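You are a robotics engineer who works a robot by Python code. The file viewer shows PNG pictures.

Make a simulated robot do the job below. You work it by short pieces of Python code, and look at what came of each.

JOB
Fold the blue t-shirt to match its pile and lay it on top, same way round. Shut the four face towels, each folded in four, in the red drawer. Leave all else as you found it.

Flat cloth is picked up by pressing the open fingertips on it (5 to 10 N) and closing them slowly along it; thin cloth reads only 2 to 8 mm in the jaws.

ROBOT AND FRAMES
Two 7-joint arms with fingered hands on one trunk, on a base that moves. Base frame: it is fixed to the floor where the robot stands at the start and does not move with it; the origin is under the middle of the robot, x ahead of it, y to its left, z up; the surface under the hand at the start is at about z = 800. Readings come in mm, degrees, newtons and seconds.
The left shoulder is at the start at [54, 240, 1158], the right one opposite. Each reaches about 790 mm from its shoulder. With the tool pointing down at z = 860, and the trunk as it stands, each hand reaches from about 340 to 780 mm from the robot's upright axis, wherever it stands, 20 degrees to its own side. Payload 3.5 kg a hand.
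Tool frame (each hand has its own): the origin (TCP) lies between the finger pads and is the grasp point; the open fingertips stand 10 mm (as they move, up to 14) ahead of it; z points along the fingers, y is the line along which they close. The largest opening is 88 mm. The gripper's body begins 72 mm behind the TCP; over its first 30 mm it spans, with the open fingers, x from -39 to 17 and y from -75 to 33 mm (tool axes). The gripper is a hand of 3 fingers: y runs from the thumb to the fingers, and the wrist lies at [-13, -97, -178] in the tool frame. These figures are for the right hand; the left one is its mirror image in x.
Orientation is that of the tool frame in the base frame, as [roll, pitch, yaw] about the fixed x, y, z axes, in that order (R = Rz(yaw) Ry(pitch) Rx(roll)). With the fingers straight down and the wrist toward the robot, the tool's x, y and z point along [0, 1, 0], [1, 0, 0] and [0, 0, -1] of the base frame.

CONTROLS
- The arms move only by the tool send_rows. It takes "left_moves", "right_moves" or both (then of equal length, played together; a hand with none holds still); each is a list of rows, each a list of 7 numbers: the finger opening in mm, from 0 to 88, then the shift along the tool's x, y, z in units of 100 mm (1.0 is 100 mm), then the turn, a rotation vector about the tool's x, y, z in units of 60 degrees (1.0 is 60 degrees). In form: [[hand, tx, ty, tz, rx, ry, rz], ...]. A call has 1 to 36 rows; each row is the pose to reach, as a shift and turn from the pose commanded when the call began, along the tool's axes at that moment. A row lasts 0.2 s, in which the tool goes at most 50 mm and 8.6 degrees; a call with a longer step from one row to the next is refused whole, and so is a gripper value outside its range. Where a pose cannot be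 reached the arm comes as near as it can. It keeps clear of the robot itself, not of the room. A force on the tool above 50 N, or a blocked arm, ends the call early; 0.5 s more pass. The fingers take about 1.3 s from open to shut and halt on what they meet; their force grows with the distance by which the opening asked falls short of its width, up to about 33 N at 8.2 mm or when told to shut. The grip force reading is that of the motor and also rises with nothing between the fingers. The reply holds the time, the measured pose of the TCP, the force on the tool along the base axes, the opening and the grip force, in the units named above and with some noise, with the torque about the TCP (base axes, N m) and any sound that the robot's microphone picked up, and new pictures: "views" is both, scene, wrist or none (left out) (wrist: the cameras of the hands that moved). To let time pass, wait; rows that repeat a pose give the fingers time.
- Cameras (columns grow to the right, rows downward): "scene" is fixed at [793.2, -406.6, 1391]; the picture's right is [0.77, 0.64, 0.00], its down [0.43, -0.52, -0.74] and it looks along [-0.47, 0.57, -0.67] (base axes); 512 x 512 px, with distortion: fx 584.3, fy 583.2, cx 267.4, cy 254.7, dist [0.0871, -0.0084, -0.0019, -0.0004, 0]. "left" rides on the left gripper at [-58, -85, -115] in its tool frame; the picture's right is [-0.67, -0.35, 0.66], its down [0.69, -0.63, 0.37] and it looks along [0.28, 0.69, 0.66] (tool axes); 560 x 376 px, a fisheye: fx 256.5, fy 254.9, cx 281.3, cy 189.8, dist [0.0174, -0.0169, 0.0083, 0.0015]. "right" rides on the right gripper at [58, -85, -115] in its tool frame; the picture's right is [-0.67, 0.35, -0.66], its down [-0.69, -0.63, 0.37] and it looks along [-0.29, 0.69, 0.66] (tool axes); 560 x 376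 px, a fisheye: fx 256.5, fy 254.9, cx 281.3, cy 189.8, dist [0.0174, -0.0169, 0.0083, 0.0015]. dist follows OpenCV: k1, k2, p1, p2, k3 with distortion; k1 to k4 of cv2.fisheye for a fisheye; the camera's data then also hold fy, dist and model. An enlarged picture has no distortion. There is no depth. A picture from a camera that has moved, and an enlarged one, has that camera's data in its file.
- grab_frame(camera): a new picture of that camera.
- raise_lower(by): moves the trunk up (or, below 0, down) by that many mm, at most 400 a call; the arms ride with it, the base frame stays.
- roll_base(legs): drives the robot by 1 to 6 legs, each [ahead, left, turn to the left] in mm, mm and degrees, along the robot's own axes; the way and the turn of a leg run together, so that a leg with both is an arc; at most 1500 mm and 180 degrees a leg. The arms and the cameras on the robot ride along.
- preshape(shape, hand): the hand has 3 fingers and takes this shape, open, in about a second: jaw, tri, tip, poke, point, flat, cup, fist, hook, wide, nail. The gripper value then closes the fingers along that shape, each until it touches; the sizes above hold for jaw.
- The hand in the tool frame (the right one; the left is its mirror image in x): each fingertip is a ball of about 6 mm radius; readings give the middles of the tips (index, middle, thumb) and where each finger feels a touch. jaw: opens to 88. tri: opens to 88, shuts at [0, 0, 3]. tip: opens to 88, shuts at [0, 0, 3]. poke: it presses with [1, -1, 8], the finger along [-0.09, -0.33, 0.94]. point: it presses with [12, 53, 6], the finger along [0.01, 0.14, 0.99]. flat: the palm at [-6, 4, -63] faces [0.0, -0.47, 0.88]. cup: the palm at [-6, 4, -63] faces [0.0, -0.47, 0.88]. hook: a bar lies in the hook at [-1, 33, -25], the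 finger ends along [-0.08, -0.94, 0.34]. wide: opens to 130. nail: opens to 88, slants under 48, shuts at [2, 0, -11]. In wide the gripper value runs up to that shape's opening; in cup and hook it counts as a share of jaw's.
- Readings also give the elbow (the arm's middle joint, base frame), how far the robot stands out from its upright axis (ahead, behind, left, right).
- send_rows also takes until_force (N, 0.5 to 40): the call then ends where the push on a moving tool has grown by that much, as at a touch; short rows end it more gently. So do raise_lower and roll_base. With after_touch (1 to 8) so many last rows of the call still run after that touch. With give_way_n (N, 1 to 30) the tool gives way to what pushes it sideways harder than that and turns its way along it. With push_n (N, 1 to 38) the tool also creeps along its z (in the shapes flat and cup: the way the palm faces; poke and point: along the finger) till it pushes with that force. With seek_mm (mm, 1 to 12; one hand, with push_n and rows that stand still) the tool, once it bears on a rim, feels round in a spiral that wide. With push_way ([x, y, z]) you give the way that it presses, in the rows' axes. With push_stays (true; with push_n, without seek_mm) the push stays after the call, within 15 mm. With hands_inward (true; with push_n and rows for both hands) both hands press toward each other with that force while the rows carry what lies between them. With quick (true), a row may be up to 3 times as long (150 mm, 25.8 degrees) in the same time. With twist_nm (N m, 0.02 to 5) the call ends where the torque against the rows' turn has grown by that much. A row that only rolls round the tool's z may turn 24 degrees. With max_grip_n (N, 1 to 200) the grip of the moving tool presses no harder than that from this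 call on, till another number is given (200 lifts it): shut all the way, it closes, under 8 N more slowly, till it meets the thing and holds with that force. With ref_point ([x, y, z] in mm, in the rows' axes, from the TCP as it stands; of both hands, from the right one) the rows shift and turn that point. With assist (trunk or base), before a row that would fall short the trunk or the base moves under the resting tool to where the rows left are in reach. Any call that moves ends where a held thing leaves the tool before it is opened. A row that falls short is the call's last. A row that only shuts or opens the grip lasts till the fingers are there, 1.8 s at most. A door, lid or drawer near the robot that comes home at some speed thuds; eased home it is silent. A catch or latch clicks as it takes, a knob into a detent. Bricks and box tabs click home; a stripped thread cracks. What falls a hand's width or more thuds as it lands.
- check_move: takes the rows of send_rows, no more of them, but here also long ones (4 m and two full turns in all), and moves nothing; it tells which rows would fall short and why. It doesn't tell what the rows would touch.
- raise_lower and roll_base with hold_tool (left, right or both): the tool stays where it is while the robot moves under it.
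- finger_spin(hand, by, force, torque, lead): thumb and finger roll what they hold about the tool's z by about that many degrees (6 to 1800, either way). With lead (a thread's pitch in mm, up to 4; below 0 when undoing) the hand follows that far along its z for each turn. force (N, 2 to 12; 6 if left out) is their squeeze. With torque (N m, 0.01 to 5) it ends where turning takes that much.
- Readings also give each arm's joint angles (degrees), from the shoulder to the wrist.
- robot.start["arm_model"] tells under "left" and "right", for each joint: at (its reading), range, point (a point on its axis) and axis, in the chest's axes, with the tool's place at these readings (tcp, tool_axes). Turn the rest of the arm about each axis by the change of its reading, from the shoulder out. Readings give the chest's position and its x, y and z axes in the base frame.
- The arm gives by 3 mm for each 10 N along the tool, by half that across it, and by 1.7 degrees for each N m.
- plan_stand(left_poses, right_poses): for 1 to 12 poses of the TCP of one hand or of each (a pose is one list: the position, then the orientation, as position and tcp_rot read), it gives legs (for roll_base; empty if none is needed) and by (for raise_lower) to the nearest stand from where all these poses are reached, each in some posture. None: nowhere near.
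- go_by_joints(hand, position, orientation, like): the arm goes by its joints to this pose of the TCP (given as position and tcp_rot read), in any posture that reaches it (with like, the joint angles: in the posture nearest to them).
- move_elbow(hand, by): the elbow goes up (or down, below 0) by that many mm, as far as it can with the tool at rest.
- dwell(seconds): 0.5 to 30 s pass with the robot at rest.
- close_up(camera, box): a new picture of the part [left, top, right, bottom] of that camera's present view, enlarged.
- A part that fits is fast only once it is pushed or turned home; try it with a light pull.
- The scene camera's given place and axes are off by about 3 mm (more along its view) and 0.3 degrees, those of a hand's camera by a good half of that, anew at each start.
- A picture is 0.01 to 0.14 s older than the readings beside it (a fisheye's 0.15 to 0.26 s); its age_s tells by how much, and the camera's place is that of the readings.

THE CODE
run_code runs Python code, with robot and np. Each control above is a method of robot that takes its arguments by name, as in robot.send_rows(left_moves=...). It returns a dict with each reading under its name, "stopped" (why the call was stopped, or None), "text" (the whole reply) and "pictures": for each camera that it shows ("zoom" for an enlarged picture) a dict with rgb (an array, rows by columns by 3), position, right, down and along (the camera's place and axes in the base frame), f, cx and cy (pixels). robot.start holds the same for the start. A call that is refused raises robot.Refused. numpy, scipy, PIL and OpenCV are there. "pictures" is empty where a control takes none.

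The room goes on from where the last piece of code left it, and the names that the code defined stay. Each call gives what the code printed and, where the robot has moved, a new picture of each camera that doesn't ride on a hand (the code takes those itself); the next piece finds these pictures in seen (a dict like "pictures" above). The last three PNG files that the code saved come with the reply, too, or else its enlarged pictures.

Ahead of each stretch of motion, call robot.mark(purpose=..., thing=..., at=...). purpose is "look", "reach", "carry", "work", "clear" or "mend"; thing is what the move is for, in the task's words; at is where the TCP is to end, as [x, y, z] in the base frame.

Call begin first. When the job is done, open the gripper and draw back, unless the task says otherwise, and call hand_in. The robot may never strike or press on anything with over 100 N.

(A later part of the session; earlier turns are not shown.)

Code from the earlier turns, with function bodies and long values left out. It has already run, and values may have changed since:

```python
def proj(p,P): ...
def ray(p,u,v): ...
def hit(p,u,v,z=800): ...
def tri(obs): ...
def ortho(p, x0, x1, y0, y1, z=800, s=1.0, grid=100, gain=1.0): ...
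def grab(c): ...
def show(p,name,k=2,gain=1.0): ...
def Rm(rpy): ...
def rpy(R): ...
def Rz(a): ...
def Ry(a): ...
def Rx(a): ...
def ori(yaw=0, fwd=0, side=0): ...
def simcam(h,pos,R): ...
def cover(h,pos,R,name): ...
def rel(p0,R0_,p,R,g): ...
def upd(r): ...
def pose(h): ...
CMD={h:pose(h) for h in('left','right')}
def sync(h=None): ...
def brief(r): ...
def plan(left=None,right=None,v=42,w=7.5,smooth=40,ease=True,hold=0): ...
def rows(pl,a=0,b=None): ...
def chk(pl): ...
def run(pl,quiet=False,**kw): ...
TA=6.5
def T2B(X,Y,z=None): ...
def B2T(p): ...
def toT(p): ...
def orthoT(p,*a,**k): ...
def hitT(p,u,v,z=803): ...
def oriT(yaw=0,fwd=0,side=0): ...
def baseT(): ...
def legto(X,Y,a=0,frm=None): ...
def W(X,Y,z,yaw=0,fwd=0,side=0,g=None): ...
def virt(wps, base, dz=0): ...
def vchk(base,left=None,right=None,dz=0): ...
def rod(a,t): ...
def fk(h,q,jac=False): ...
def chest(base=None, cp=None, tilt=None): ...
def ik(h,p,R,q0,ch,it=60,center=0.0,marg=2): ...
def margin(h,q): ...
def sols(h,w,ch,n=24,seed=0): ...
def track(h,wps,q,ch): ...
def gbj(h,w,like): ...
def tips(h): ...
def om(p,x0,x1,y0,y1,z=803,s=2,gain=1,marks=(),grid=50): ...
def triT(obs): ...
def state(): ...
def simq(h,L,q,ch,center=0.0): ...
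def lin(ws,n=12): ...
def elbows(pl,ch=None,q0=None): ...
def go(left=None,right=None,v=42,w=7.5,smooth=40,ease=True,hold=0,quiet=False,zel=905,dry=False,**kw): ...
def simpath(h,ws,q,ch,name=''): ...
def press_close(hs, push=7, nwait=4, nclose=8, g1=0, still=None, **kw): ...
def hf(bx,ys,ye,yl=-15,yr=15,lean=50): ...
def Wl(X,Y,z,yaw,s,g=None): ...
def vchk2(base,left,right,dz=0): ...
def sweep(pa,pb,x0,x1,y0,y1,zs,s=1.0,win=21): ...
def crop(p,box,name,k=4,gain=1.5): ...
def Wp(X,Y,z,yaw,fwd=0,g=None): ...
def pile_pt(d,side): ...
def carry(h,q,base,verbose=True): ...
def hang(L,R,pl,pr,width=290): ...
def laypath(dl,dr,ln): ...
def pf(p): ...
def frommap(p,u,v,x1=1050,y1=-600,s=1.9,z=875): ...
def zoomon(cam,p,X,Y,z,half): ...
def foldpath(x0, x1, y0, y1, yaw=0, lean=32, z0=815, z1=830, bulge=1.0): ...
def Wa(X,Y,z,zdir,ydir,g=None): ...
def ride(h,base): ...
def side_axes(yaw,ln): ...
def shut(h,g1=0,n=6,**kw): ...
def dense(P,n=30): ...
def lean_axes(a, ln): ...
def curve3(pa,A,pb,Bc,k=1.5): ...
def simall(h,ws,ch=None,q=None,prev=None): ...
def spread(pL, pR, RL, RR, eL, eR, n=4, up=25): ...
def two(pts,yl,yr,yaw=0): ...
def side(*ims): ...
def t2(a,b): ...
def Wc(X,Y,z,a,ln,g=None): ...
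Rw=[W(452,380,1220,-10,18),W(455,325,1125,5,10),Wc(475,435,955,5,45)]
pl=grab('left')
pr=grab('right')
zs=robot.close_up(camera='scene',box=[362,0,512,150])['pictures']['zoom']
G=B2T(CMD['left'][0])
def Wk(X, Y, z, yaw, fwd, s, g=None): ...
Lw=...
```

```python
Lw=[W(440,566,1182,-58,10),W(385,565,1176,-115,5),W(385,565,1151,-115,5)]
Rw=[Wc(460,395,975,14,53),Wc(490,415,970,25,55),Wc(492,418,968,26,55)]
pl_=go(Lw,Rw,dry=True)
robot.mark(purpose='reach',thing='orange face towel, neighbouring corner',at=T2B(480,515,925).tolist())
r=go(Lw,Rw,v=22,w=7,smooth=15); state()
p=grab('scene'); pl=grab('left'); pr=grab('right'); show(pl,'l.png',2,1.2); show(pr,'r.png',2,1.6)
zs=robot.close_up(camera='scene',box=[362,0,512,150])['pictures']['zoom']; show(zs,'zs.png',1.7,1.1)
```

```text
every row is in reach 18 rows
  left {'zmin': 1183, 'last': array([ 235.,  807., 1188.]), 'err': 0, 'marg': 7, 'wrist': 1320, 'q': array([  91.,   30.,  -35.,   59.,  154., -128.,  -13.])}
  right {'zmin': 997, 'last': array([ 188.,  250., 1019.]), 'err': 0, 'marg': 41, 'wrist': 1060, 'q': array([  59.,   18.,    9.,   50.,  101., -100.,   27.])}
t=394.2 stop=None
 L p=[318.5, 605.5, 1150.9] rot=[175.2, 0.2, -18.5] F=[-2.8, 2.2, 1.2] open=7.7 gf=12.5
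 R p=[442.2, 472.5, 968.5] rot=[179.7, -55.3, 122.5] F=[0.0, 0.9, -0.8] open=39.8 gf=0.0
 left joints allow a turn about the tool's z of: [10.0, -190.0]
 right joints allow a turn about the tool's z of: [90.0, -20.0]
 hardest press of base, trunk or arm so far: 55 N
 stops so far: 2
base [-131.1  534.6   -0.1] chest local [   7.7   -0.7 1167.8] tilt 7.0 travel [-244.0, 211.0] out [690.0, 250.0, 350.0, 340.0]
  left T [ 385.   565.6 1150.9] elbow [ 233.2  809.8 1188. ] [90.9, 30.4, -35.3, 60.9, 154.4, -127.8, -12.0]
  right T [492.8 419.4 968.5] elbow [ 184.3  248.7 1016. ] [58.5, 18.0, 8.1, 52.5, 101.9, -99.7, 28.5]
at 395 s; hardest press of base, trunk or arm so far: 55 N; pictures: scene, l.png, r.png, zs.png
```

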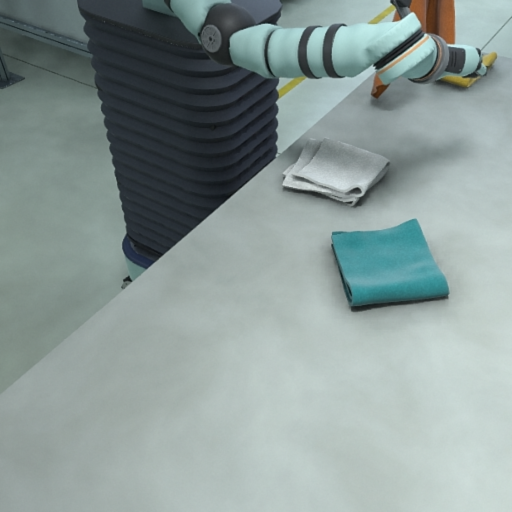

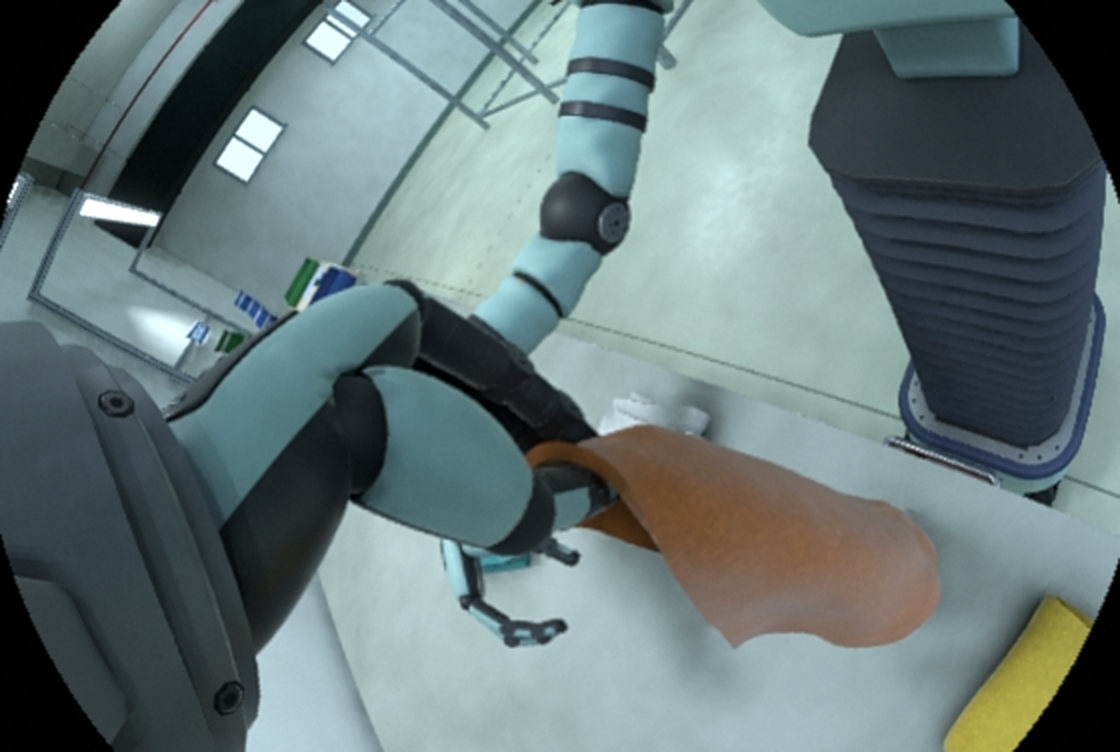

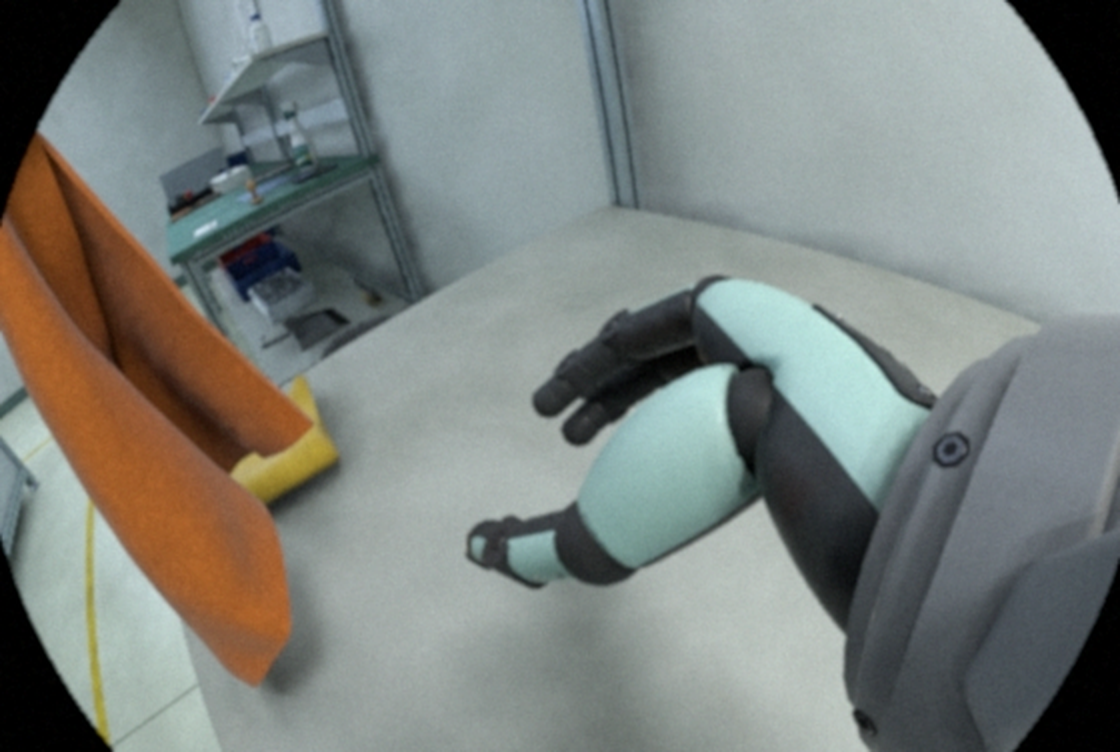

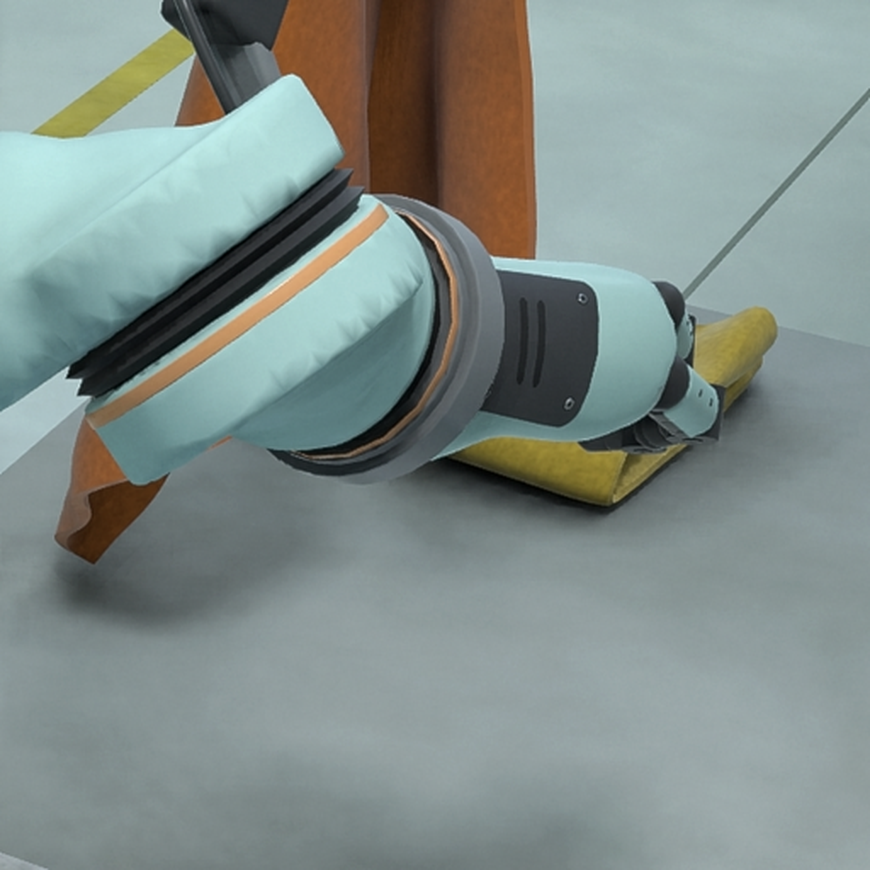

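```python
print(triT([(pl,736/2,648/2),(pr,312/2,424/2)]))
zl=robot.close_up(camera='left',box=[310,250,430,370])['pictures']['zoom']; show(zl,'zl.png',1.7,1.3)
zr=robot.close_up(camera='right',box=[60,140,200,280])['pictures']['zoom']; show(zr,'zr.png',1.7,1.7)
zr2=robot.close_up(camera='right',box=[60,140,200,280])['pictures']['zoom']; show(zr2,'zr2.png',1.7,1.7)
```

```text
(array([450.6, 553.1, 944. ]), [0.6, 0.6])
at 395 s; hardest press of base, trunk or arm so far: 55 N; pictures: zl.png, zr.png, zr2.png
```

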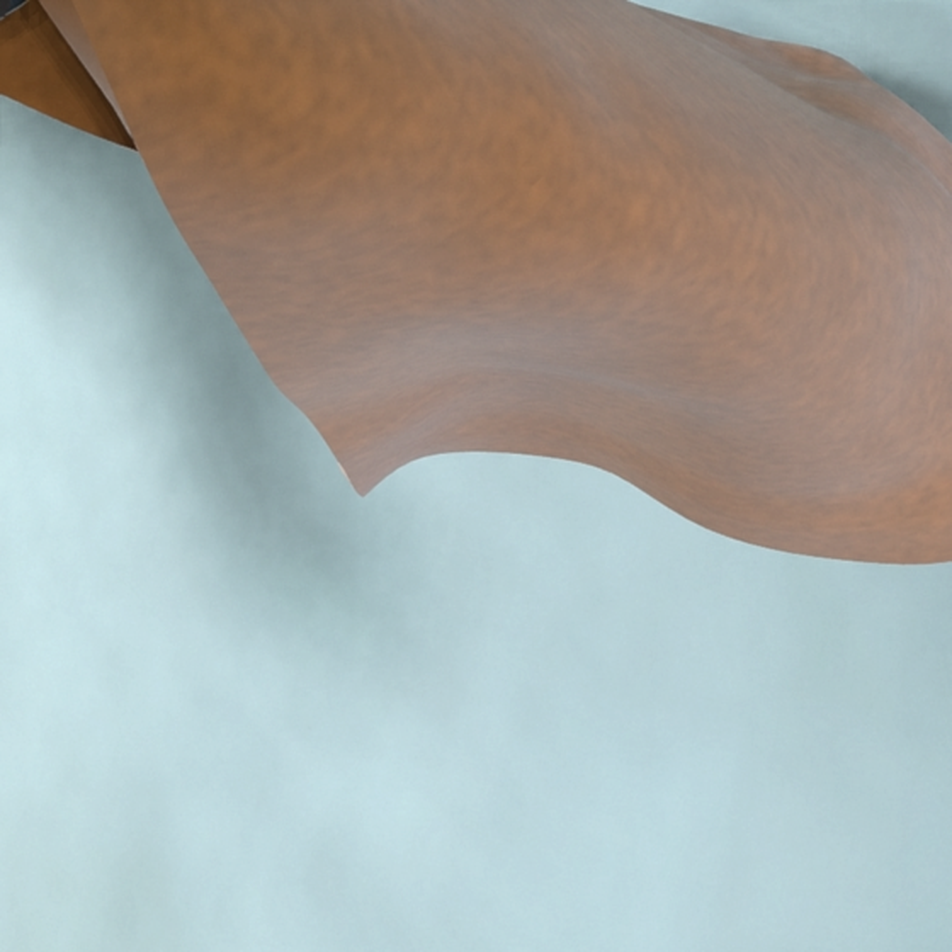

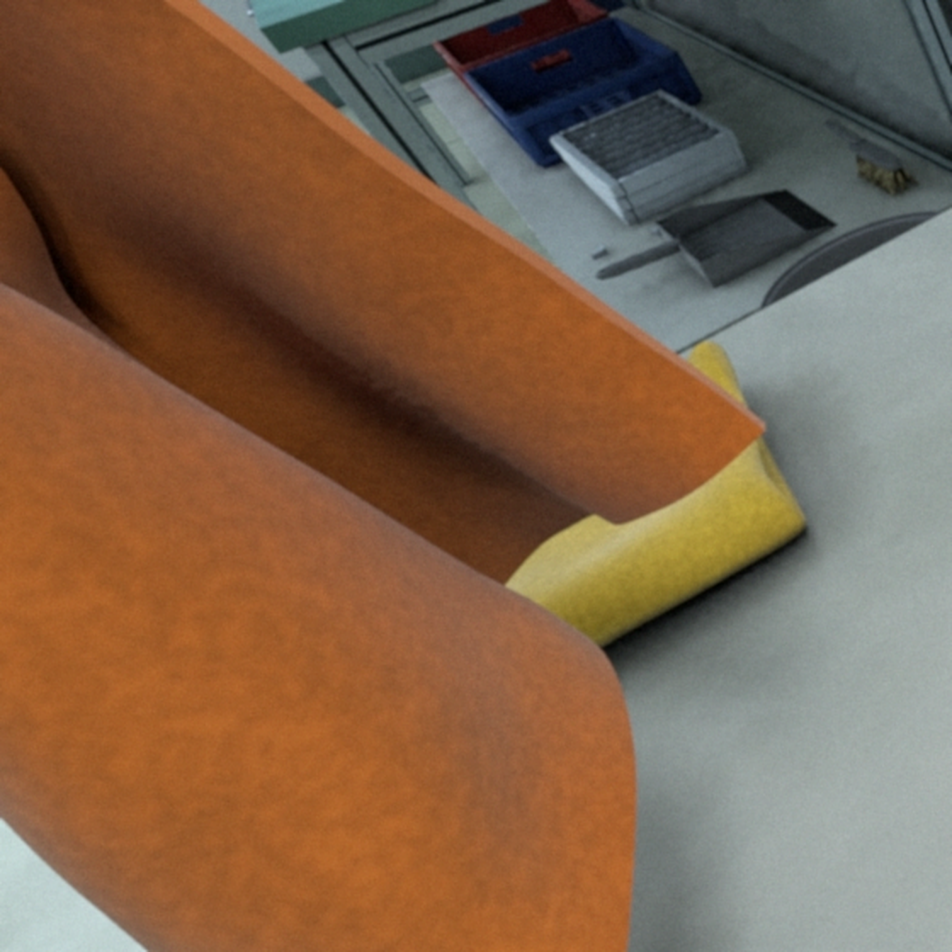

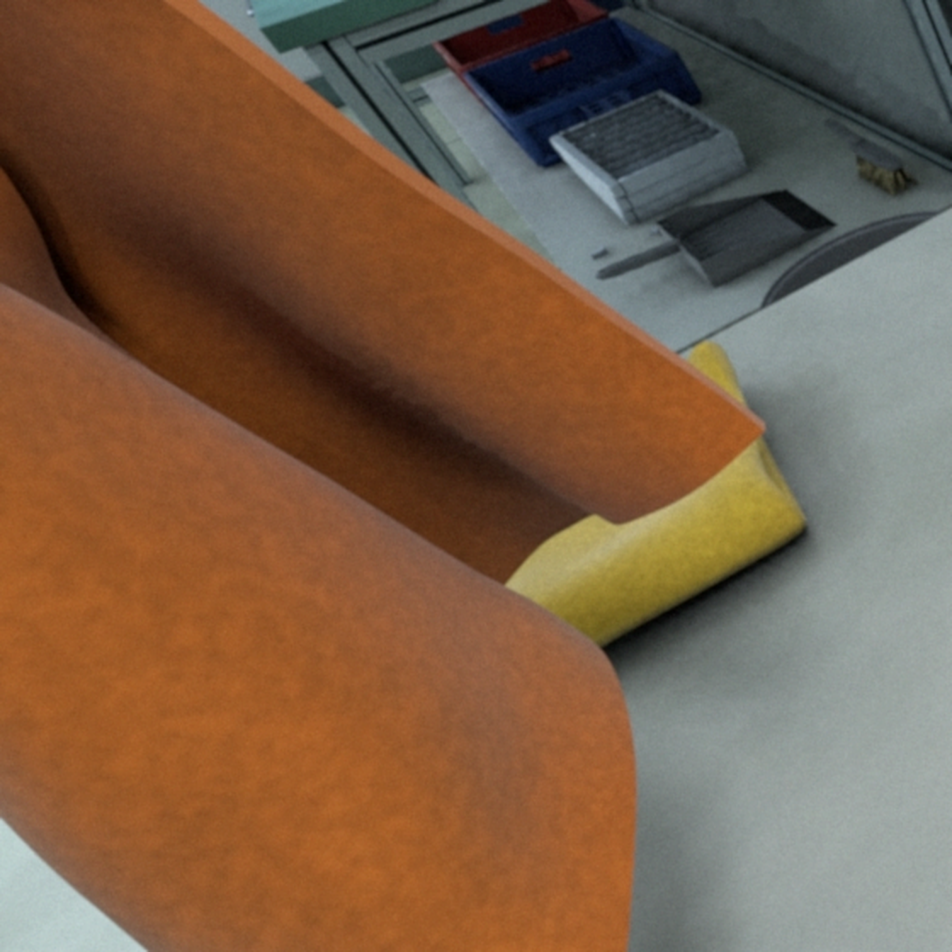

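```python
k=1.7
print(triT([(zl,363/k,496/k),(zr,764/k,427/k)]))
print('edge a'); e=curve3(zr,[(700,378),(600,305),(520,250),(440,200),(300,95)],zl,[(363,496),(340,462),(305,412),(275,385),(230,312),(180,230),(140,150),(100,70),(50,0)],k=k)
print('lower edge'); e=curve3(zr,[(725,467),(680,500),(620,524),(595,514),(545,542),(508,583)],zl,[(363,496),(400,467),(450,452),(520,455),(590,465),(640,492),(720,538),(820,557),(950,563)],k=k)
print(B2T(zr['position']))
```

```text
(array([458.1, 553.6, 945.5]), [1.0, 1.0])
edge a
(700, 378) (array([452.2, 554. , 963. ]), [0.0, 0.0])
(600, 305) (array([445. , 558.5, 984.9]), [0.0, 0.0])
(520, 250) (array([ 439.6,  560.6, 1000.4]), [0.0, 0.0])
(440, 200) (array([ 434.3,  556.3, 1015.4]), [0.0, 0.0])
(300, 95) (array([ 427.5,  563.1, 1036.9]), [0.0, 0.0])
lower edge
(725, 467) (array([446.3, 558.2, 938.7]), [0.0, 0.0])
(680, 500) (array([434.9, 570. , 930.1]), [0.0, 0.0])
(620, 524) (array([419.1, 615. , 905.3]), [0.0, 0.0])
(595, 514) (array([415.8, 619.8, 908.9]), [0.0, 0.0])
(545, 542) (array([403.1, 633.4, 901.5]), [1.7, 1.7])
(508, 583) (array([397.2, 631.8, 898.6]), [8.0, 8.0])
[ 442.2  326.6 1081.1]
at 395 s; hardest press of base, trunk or arm so far: 55 N; pictures: none, as the robot has not moved
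```

```python
Rw=[Wc(474,520,972,38,57),Wc(440,563,956,42,58)]
pl_=go(None,Rw,dry=True)
r=go(None,Rw,v=28,smooth=30); print(np.round(tips('right'),1))
pl=grab('left'); pr=grab('right')
zl=zoomon('left',pl,445,560,955,50); zr=zoomon('right',pr,445,560,955,75)
show(zl,'zl.png',1.4,1.3); show(zr,'zr.png',1.4,1.8)
```

```text
every row is in reach 5 rows
  right {'zmin': 1021, 'last': array([ 192.,  325., 1021.]), 'err': 0, 'marg': 28, 'wrist': 1039, 'q': array([  64.,    5.,    3.,   45.,  102., -101.,   24.])}
t=397.4 stop=None
 L p=[318.5, 606.1, 1150.9] rot=[175.2, 0.2, -18.5] F=[-2.5, 0.4, 0.9] open=7.7 gf=12.0
 R p=[373.3, 608.3, 955.5] rot=[-179.8, -57.7, 138.6] F=[-0.6, 0.9, -2.4] open=39.8 gf=0.0
 right joints allow a turn about the tool's z of: [80.0, -20.0]
 hardest press of base, trunk or arm so far: 55 N
 stops so far: 2
[[456.1 583.6 958.5]
 [461.  578.5 946.4]
 [417.5 544.6 954.8]]
at 397 s; hardest press of base, trunk or arm so far: 55 N; pictures: scene, zl.png, zr.png
```

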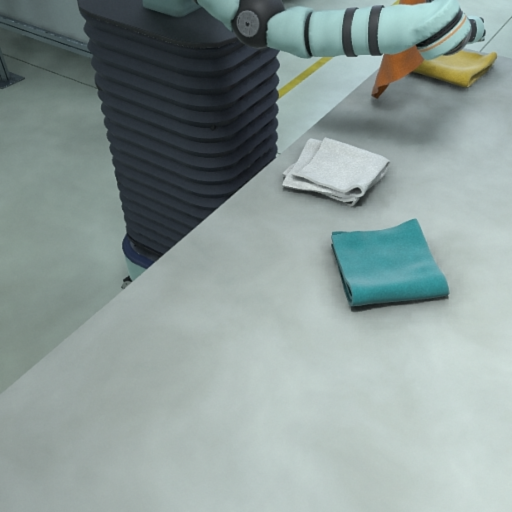

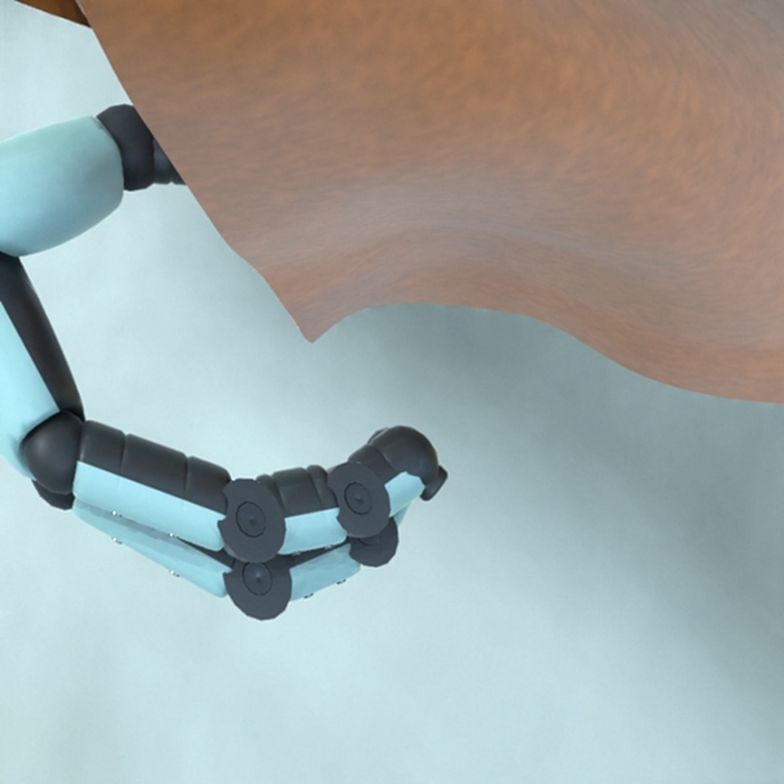

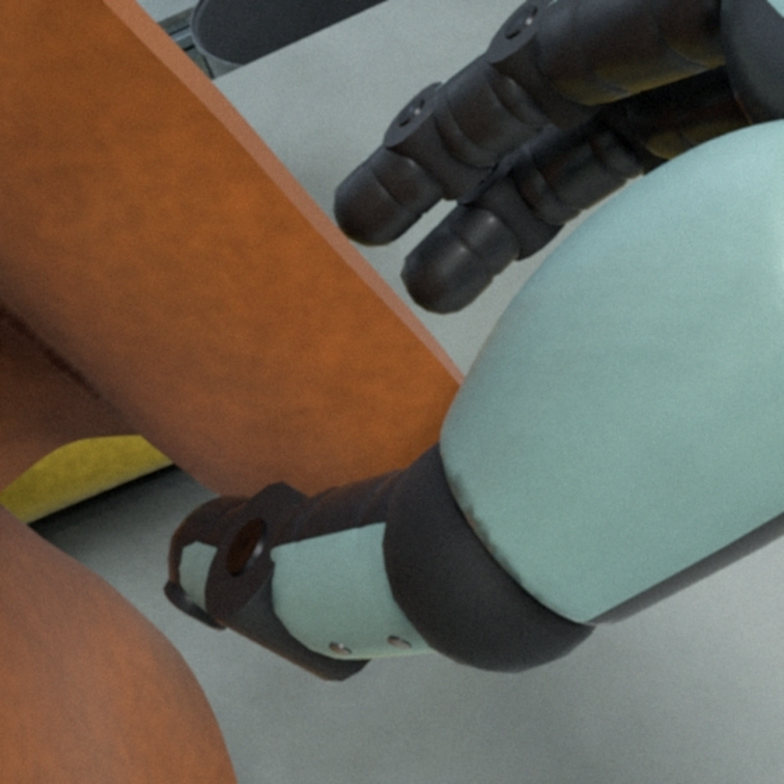

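```python
r=shut('right',2,5,max_grip_n=11)
pL=B2T(CMD['left'][0]); pR=B2T(CMD['right'][0]); print(np.linalg.norm(pL-pR))
L,R=spread(pL,pR,CMD['left'][1],CMD['right'][1],Wk(345,640,1115,-5,15,18),W(345,416,1115,5,15),up=25)
for a_,b_ in zip(L,R): print(B2T(a_[0]).round(),B2T(b_[0]).round())
pl_=go(L,R,dry=True)
pr=grab('right'); zr=zoomon('right',pr,445,560,955,75); show(zr,'zr.png',1.4,1.8)
```

```text
t=400.9 stop=None
 L p=[318.5, 606.1, 1150.9] rot=[175.2, 0.2, -18.5] F=[-2.7, 0.6, -0.1] open=7.7 gf=12.0
 R p=[373.4, 608.3, 955.5] rot=[-179.8, -57.7, 138.6] F=[-0.8, 0.8, -2.2] open=2.4 gf=3.5
 right joints allow a turn about the tool's z of: [80.0, -20.0]
 hardest press of base, trunk or arm so far: 55 N
 stops so far: 2
[[4.9, 5.2, 2.7], [-9.8, 5.9, 2.4], [-0.5, -6.3, 1.9]]
203.0451812033166
[ 375.  584. 1160.] [427. 502. 975.]
[ 365.  602. 1158.] [ 405.  450. 1014.]
[ 355.  621. 1142.] [ 377.  419. 1062.]
[ 345.  640. 1115.] [ 345.  416. 1115.]
every row is in reach 17 rows
  left {'zmin': 1164, 'last': array([ 201.,  897., 1249.]), 'err': 0, 'marg': 14, 'wrist': 1257, 'q': array([ 100.,   52.,  -69.,  126.,   99., -132.,  127.])}
  right {'zmin': 987, 'last': array([ 190.,  172., 1077.]), 'err': 0, 'marg': 15, 'wrist': 1048, 'q': array([  65.,   39.,  -26.,  129.,   94., -146.,  115.])}
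at 401 s; hardest press of base, trunk or arm so far: 55 N; pictures: scene, zr.png
```

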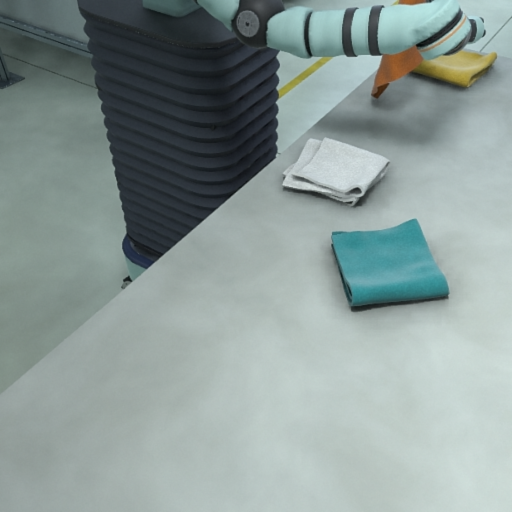

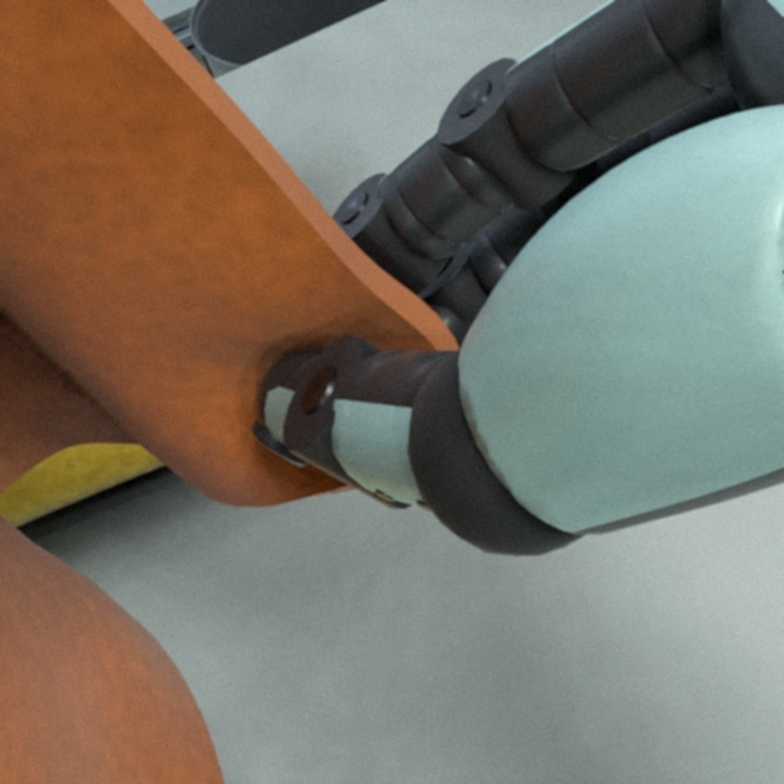

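```python
robot.mark(purpose='work',thing='orange face towel, spread',at=T2B(345,416,1115).tolist())
r=go(L,R,v=30,w=7)
p=grab('scene'); pl=grab('left'); pr=grab('right'); show(pl,'l.png',2,1.2); show(pr,'r.png',2,1.6)
zs=robot.close_up(camera='scene',box=[290,0,470,180])['pictures']['zoom']; show(zs,'zs.png',1.7,1.1)
```

```text
t=405.1 stop=None
 L p=[270.4, 675.2, 1115.6] rot=[164.3, -17.7, 96.4] F=[1.1, -2.8, 0.6] open=7.4 gf=12.1
 R p=[295.3, 450.9, 1115.4] rot=[165.0, -0.2, 101.3] F=[1.3, 2.7, 1.1] open=0.0 gf=0.4
 left joints allow a turn about the tool's z of: [140.0, -80.0]
 right joints allow a turn about the tool's z of: [30.0, -140.0]
 hardest press of base, trunk or arm so far: 55 N
 stops so far: 2
at 406 s; hardest press of base, trunk or arm so far: 55 N; pictures: scene, l.png, r.png, zs.png
```

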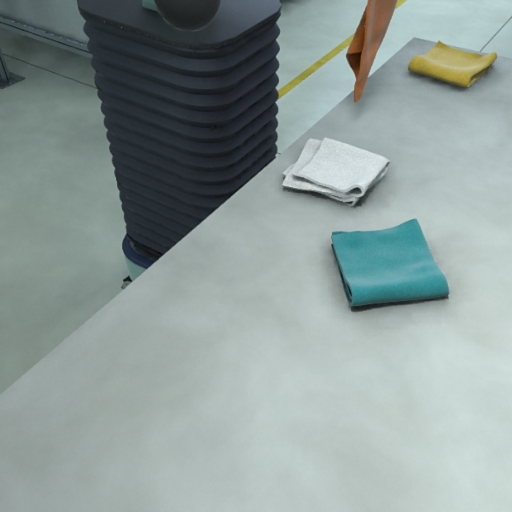

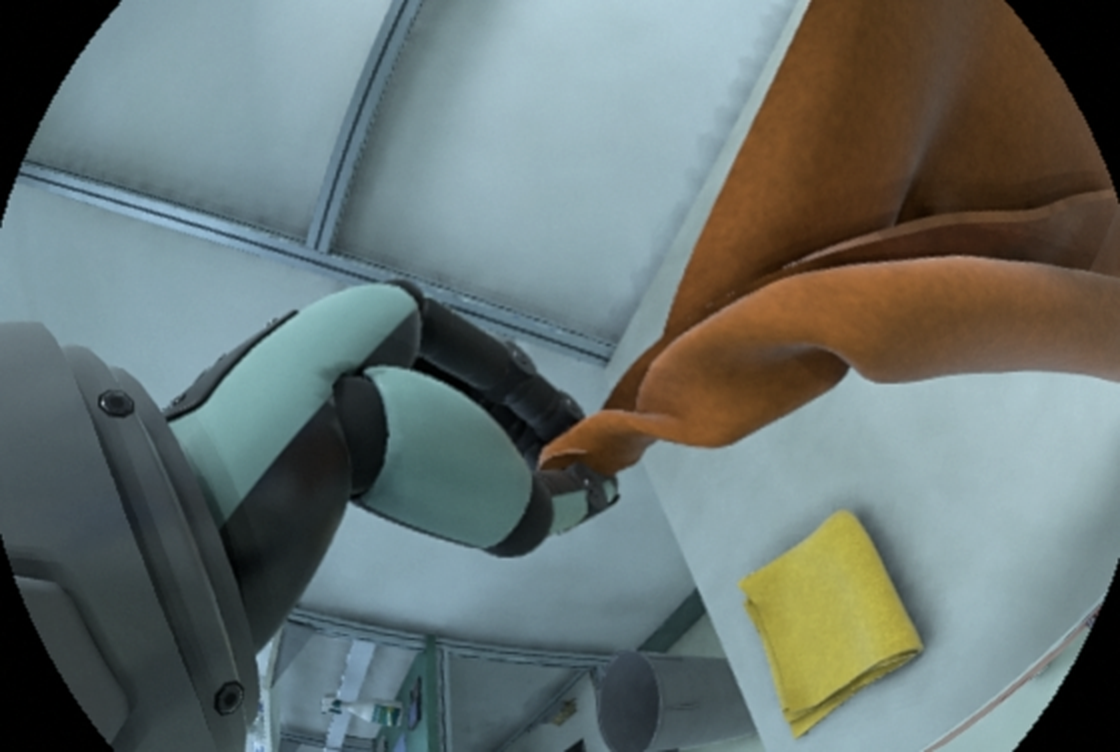

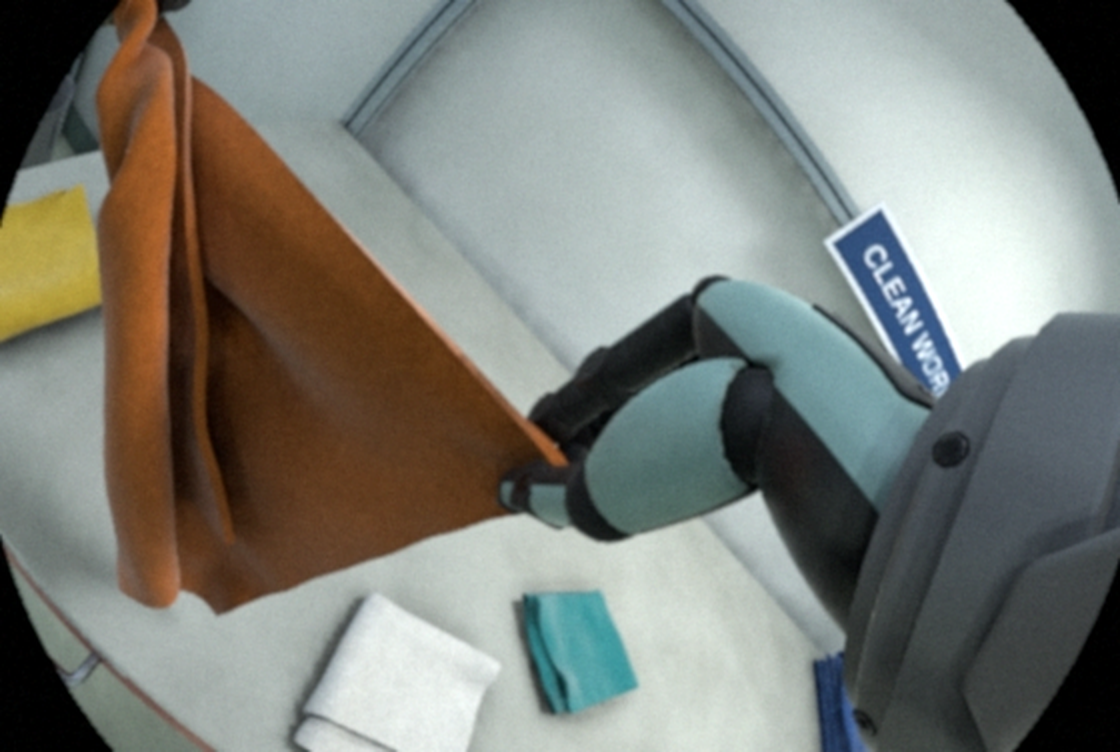

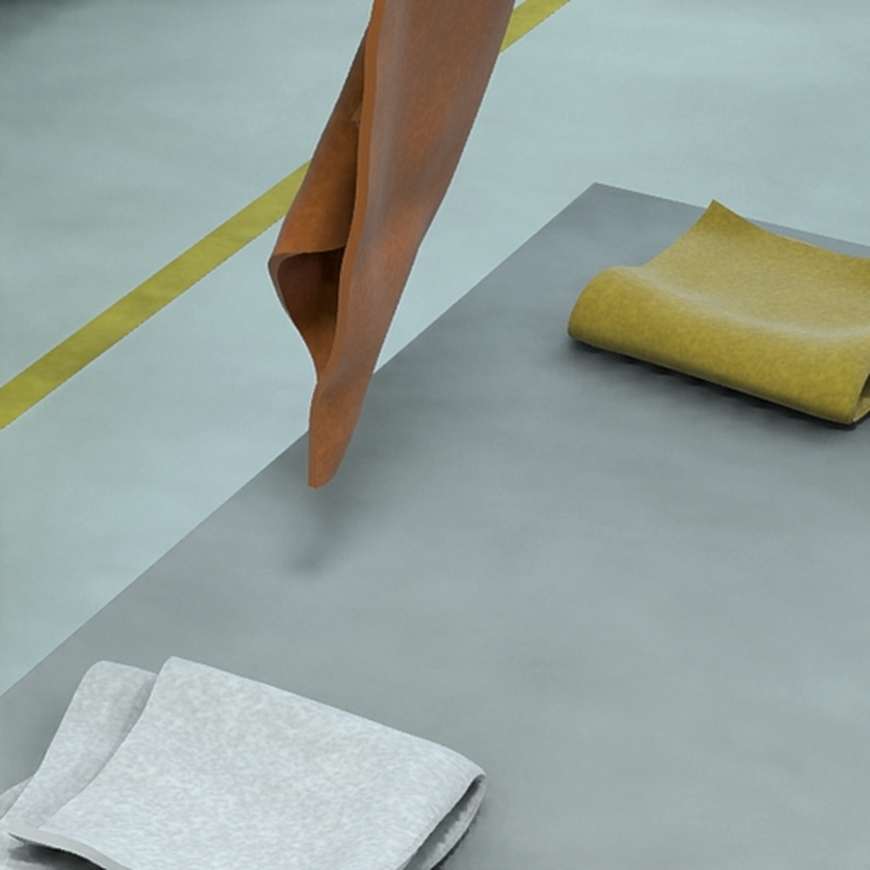

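```python
pL=B2T(CMD['left'][0]); pR=B2T(CMD['right'][0])
for s,yaw in ((-25,0),(-25,15),(-35,15)):
    R,L=spread(pR,pL,CMD['right'][1],CMD['left'][1],Wk(400,470,1160,yaw,15,s),Wc(395,555,962,15,-45),n=3,up=10)
    print(s,yaw,[B2T(x[0]).round() for x in L]); pl_=go(L,R,dry=True)
```

```text
-25 0 [array([ 361.,  639., 1055.]), array([ 378.,  608., 1000.]), array([395., 555., 962.])]
every row is in reach 10 rows
  left {'zmin': 1114, 'last': array([ 156.,  922., 1039.]), 'err': 0, 'marg': 18, 'wrist': 1079, 'q': array([ 55.,  44., -53., 114.,  45., -72., 130.])}
  right {'zmin': 1108, 'last': array([ 230.,  258., 1224.]), 'err': 0, 'marg': 6, 'wrist': 1266, 'q': array([  99.,   34.,  -59.,  101.,  108., -158.,  130.])}
-25 15 [array([ 361.,  639., 1055.]), array([ 378.,  608., 1000.]), array([395., 555., 962.])]
every row is in reach 10 rows
  left {'zmin': 1114, 'last': array([ 156.,  922., 1039.]), 'err': 0, 'marg': 18, 'wrist': 1079, 'q': array([ 55.,  44., -53., 114.,  45., -72., 130.])}
  right {'zmin': 1104, 'last': array([ 230.,  245., 1158.]), 'err': 0, 'marg': 15, 'wrist': 1266, 'q': array([  85.,   32.,  -43.,  108.,   89., -149.,  102.])}
-35 15 [array([ 361.,  639., 1055.]), array([ 378.,  608., 1000.]), array([395., 555., 962.])]
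every row is in reach 10 rows
  left {'zmin': 1114, 'last': array([ 156.,  922., 1039.]), 'err': 0, 'marg': 18, 'wrist': 1079, 'q': array([ 55.,  44., -53., 114.,  45., -72., 130.])}
  right {'zmin': 1106, 'last': array([ 233.,  256., 1180.]), 'err': 0, 'marg': 7, 'wrist': 1266, 'q': array([  90.,   31.,  -51.,  106.,   94., -157.,  109.])}
at 406 s; hardest press of base, trunk or arm so far: 55 N; pictures: scene
```

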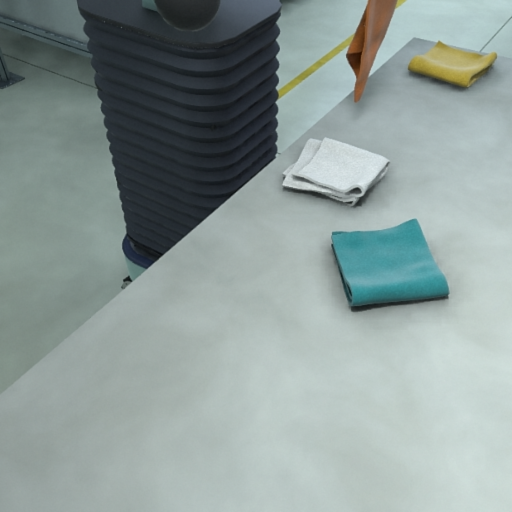

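```python
R,L=spread(pR,pL,CMD['right'][1],CMD['left'][1],Wk(400,470,1160,5,15,-25),Wc(395,555,962,15,-45),n=3,up=10)
robot.mark(purpose='mend',thing='orange face towel, twisted corner freed',at=T2B(395,555,962).tolist())
r=go(L,R,v=30,w=6.5,quiet=True)
r=go([Wc(395,557,963,15,-45,g=44),Wc(372,640,995,22,-52,g=44)],None,v=26,smooth=8); state()
p=grab('scene'); pl=grab('left'); pr=grab('right'); show(pl,'l.png',2,1.2); show(pr,'r.png',2,1.6)
zs=robot.close_up(camera='scene',box=[320,0,500,180])['pictures']['zoom']; show(zs,'zs.png',1.7,1.1)
```

```text
t=411.9 stop=None
 L p=[297.1, 678.5, 994.0] rot=[179.5, 52.0, 117.8] F=[-2.1, 1.5, 0.6] open=42.2 gf=0.1
 R p=[343.9, 514.1, 1159.6] rot=[163.4, 24.3, 94.5] F=[0.9, -0.3, 0.1] open=0.0 gf=0.9
 left joints allow a turn about the tool's z of: [340.0, -40.0]
 hardest press of base, trunk or arm so far: 55 N
 stops so far: 2
base [-131.1  534.6   -0.1] chest local [   6.5    0.7 1167.6] tilt 7.0 travel [-244.0, 211.0] out [570.0, 250.0, 530.0, 350.0]
  left T [372.  640.5 994. ] elbow [  96.2  994.5 1051. ] [44.0, 58.3, -42.2, 128.4, 43.2, -68.9, 136.8]
  right T [ 399.9  471.9 1159.6] elbow [ 222.8  241.3 1249. ] [102.7, 38.6, -64.2, 104.3, 100.7, -141.6, 118.7]
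at 413 s; hardest press of base, trunk or arm so far: 55 N; pictures: scene, l.png, r.png, zs.png
```

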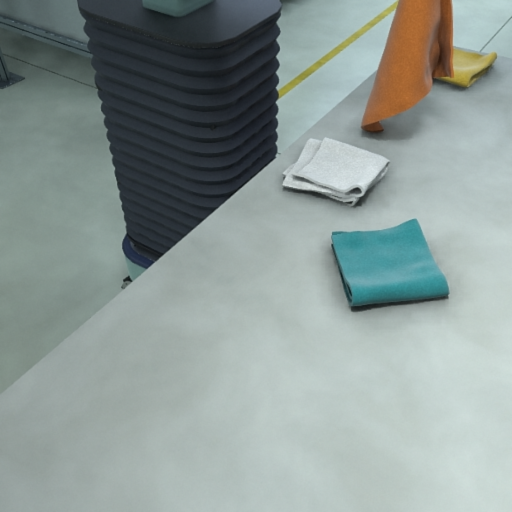

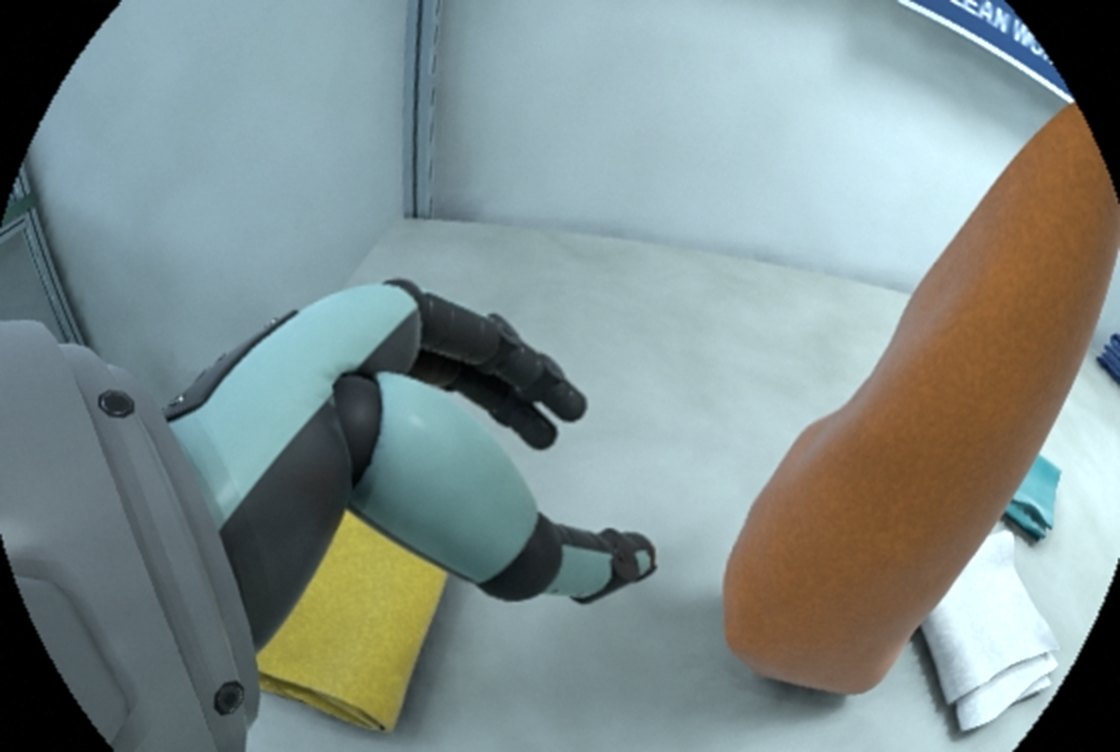

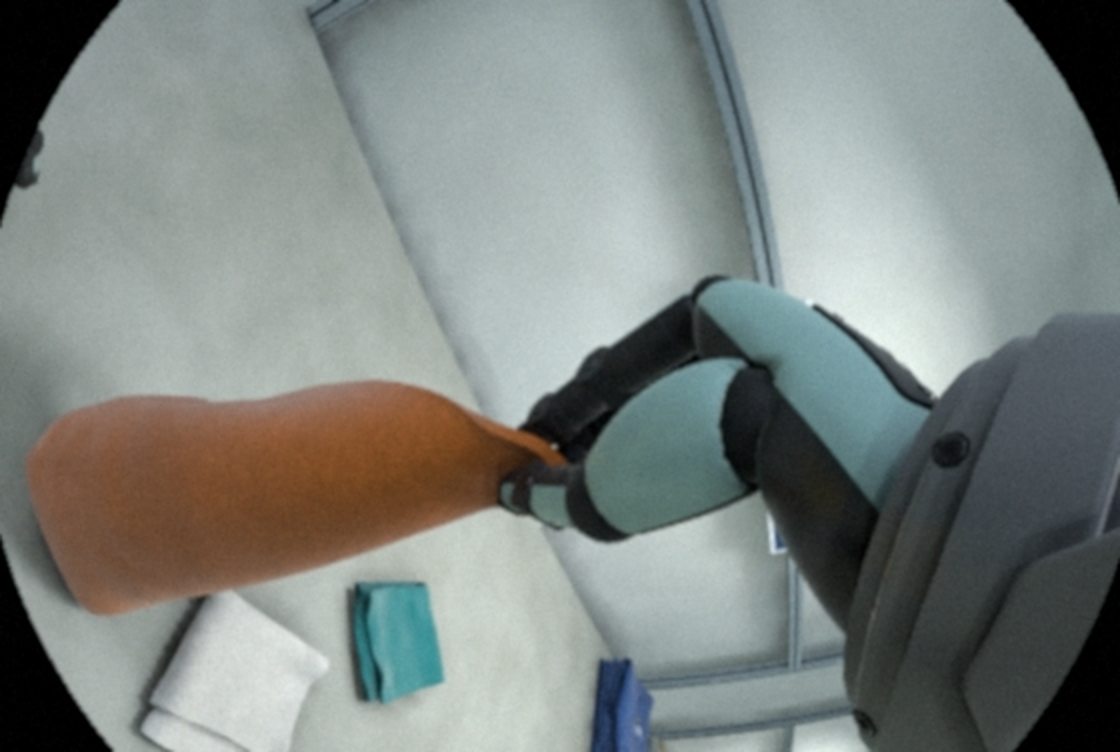

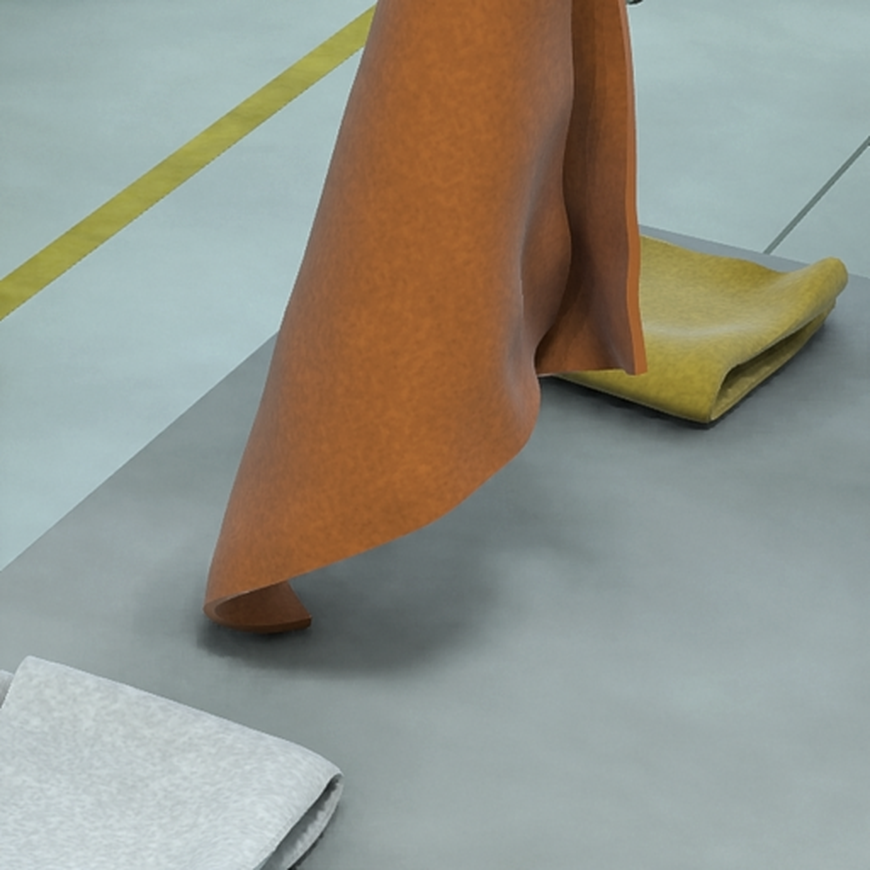

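```python
G=B2T(CMD['right'][0])
for z in (900,915,930,945): c=hitT(zs,638/1.7,372/1.7,z+5); print(c-[0,0,5],np.linalg.norm(c-[0,0,5]-G).round())
for yaw in (105,115):
    P=np.array([400,485,1158.]); c=P+Rz(yaw-5)@np.array([65,15,-235.]); a=-30+yaw-5-90
    zd,yd=lean_axes(a,-57); print(yaw,'corner',c.round(),'a',a)
    pl_=go([Wc(*(c+[0,0,15]-f*zd),a,-57) for f in (110,60,-15)],[Wk(400,478,1185,yaw/2,10,-25),Wk(400,485,1180,yaw,5,-25),Wk(*P,yaw,5,-25)],dry=True)
```

```text
[470.5 534.8 900. ] 276.0
[478.9 503.  915. ] 259.0
[487.3 471.3 930. ] 245.0
[495.7 439.5 945. ] 237.0
105 corner [374. 546. 923.] a -20
every row is in reach 17 rows
  left {'zmin': None, 'last': array([ 170.,  940., 1091.]), 'err': 0, 'marg': 18, 'wrist': 1016, 'q': array([ 66.,  51., -74.,  97., 109., -17.,  39.])}
  right {'zmin': 1131, 'last': array([ 215.,  202., 1131.]), 'err': 0, 'marg': 25, 'wrist': 1297, 'q': array([  77.,   36.,  -23.,   89.,  123., -105.,  -19.])}
115 corner [364. 541. 923.] a -10
every row is in reach 18 rows
  left {'zmin': None, 'last': array([ 146.,  944., 1046.]), 'err': 0, 'marg': 17, 'wrist': 1016, 'q': array([ 55.,  48., -61., 105.,  57., -27.,  91.])}
  right {'zmin': 1137, 'last': array([ 219.,  210., 1137.]), 'err': 0, 'marg': 25, 'wrist': 1297, 'q': array([  78.,   35.,  -23.,   82.,  132., -110.,  -28.])}
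at 416 s; hardest press of base, trunk or arm so far: 55 N; pictures: scene
```

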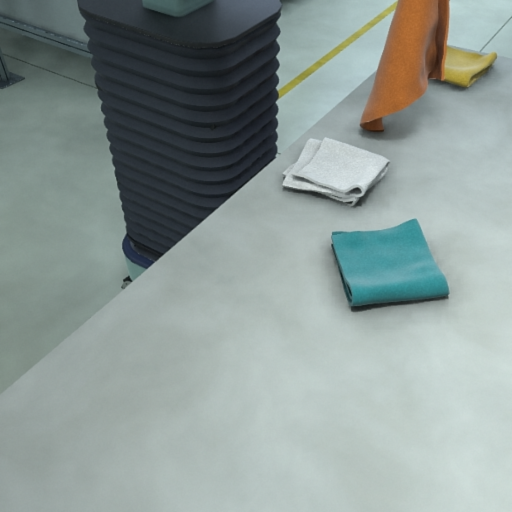

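```python
Lw=[Wc(385,645,990,5,-55,g=42),Wc(398,632,980,-15,-57),Wc(399,628,978,-16,-57)]
Rw=[Wk(410,476,1188,60,10,-25),Wk(420,480,1182,120,5,-25),Wk(420,480,1160,120,5,-25)]
pl_=go(Lw,Rw,dry=True)
robot.mark(purpose='mend',thing='orange face towel, corner taken anew',at=T2B(380,545,940).tolist())
r=go(Lw,Rw,v=22,w=7,smooth=15); state()
p=grab('scene'); pl=grab('left'); pr=grab('right'); show(pl,'l.png',2,1.2); show(pr,'r.png',2,1.6)
zs=robot.close_up(camera='scene',box=[320,0,500,180])['pictures']['zoom']; show(zs,'zs.png',1.7,1.1)
```

```text
every row is in reach 17 rows
  left {'zmin': None, 'last': array([ 130.,  988., 1098.]), 'err': 0, 'marg': 17, 'wrist': 1064, 'q': array([ 58.,  61., -57.,  97., 123., -31.,  33.])}
  right {'zmin': 1147, 'last': array([ 225.,  224., 1151.]), 'err': 0, 'marg': 25, 'wrist': 1297, 'q': array([  82.,   34.,  -23.,   72.,  137., -115.,  -35.])}
t=421.6 stop=None
 L p=[325.2, 669.2, 978.2] rot=[-179.4, 57.4, 81.2] F=[-3.9, 1.5, 2.9] open=41.8 gf=0.0
 R p=[362.7, 524.2, 1160.5] rot=[174.3, 24.7, -145.7] F=[1.5, 1.1, -3.8] open=0.0 gf=0.7
 left joints allow a turn about the tool's z of: [90.0, -120.0]
 right joints allow a turn about the tool's z of: [160.0, -40.0]
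 hardest press of base, trunk or arm so far: 55 N
 stops so far: 2
base [-131.1  534.6   -0.1] chest local [   7.8    0.  1166.6] tilt 7.1 travel [-244.0, 211.0] out [610.0, 250.0, 530.0, 390.0]
  left T [398.9 628.1 978.2] elbow [ 127.9  989.9 1100. ] [58.2, 62.1, -57.0, 98.1, 122.3, -30.7, 33.8]
  right T [ 419.7  479.8 1160.5] elbow [ 224.5  221.  1151. ] [82.1, 34.1, -23.5, 72.8, 137.6, -115.2, -34.5]
at 423 s; hardest press of base, trunk or arm so far: 55 N; pictures: scene, l.png, r.png, zs.png
```

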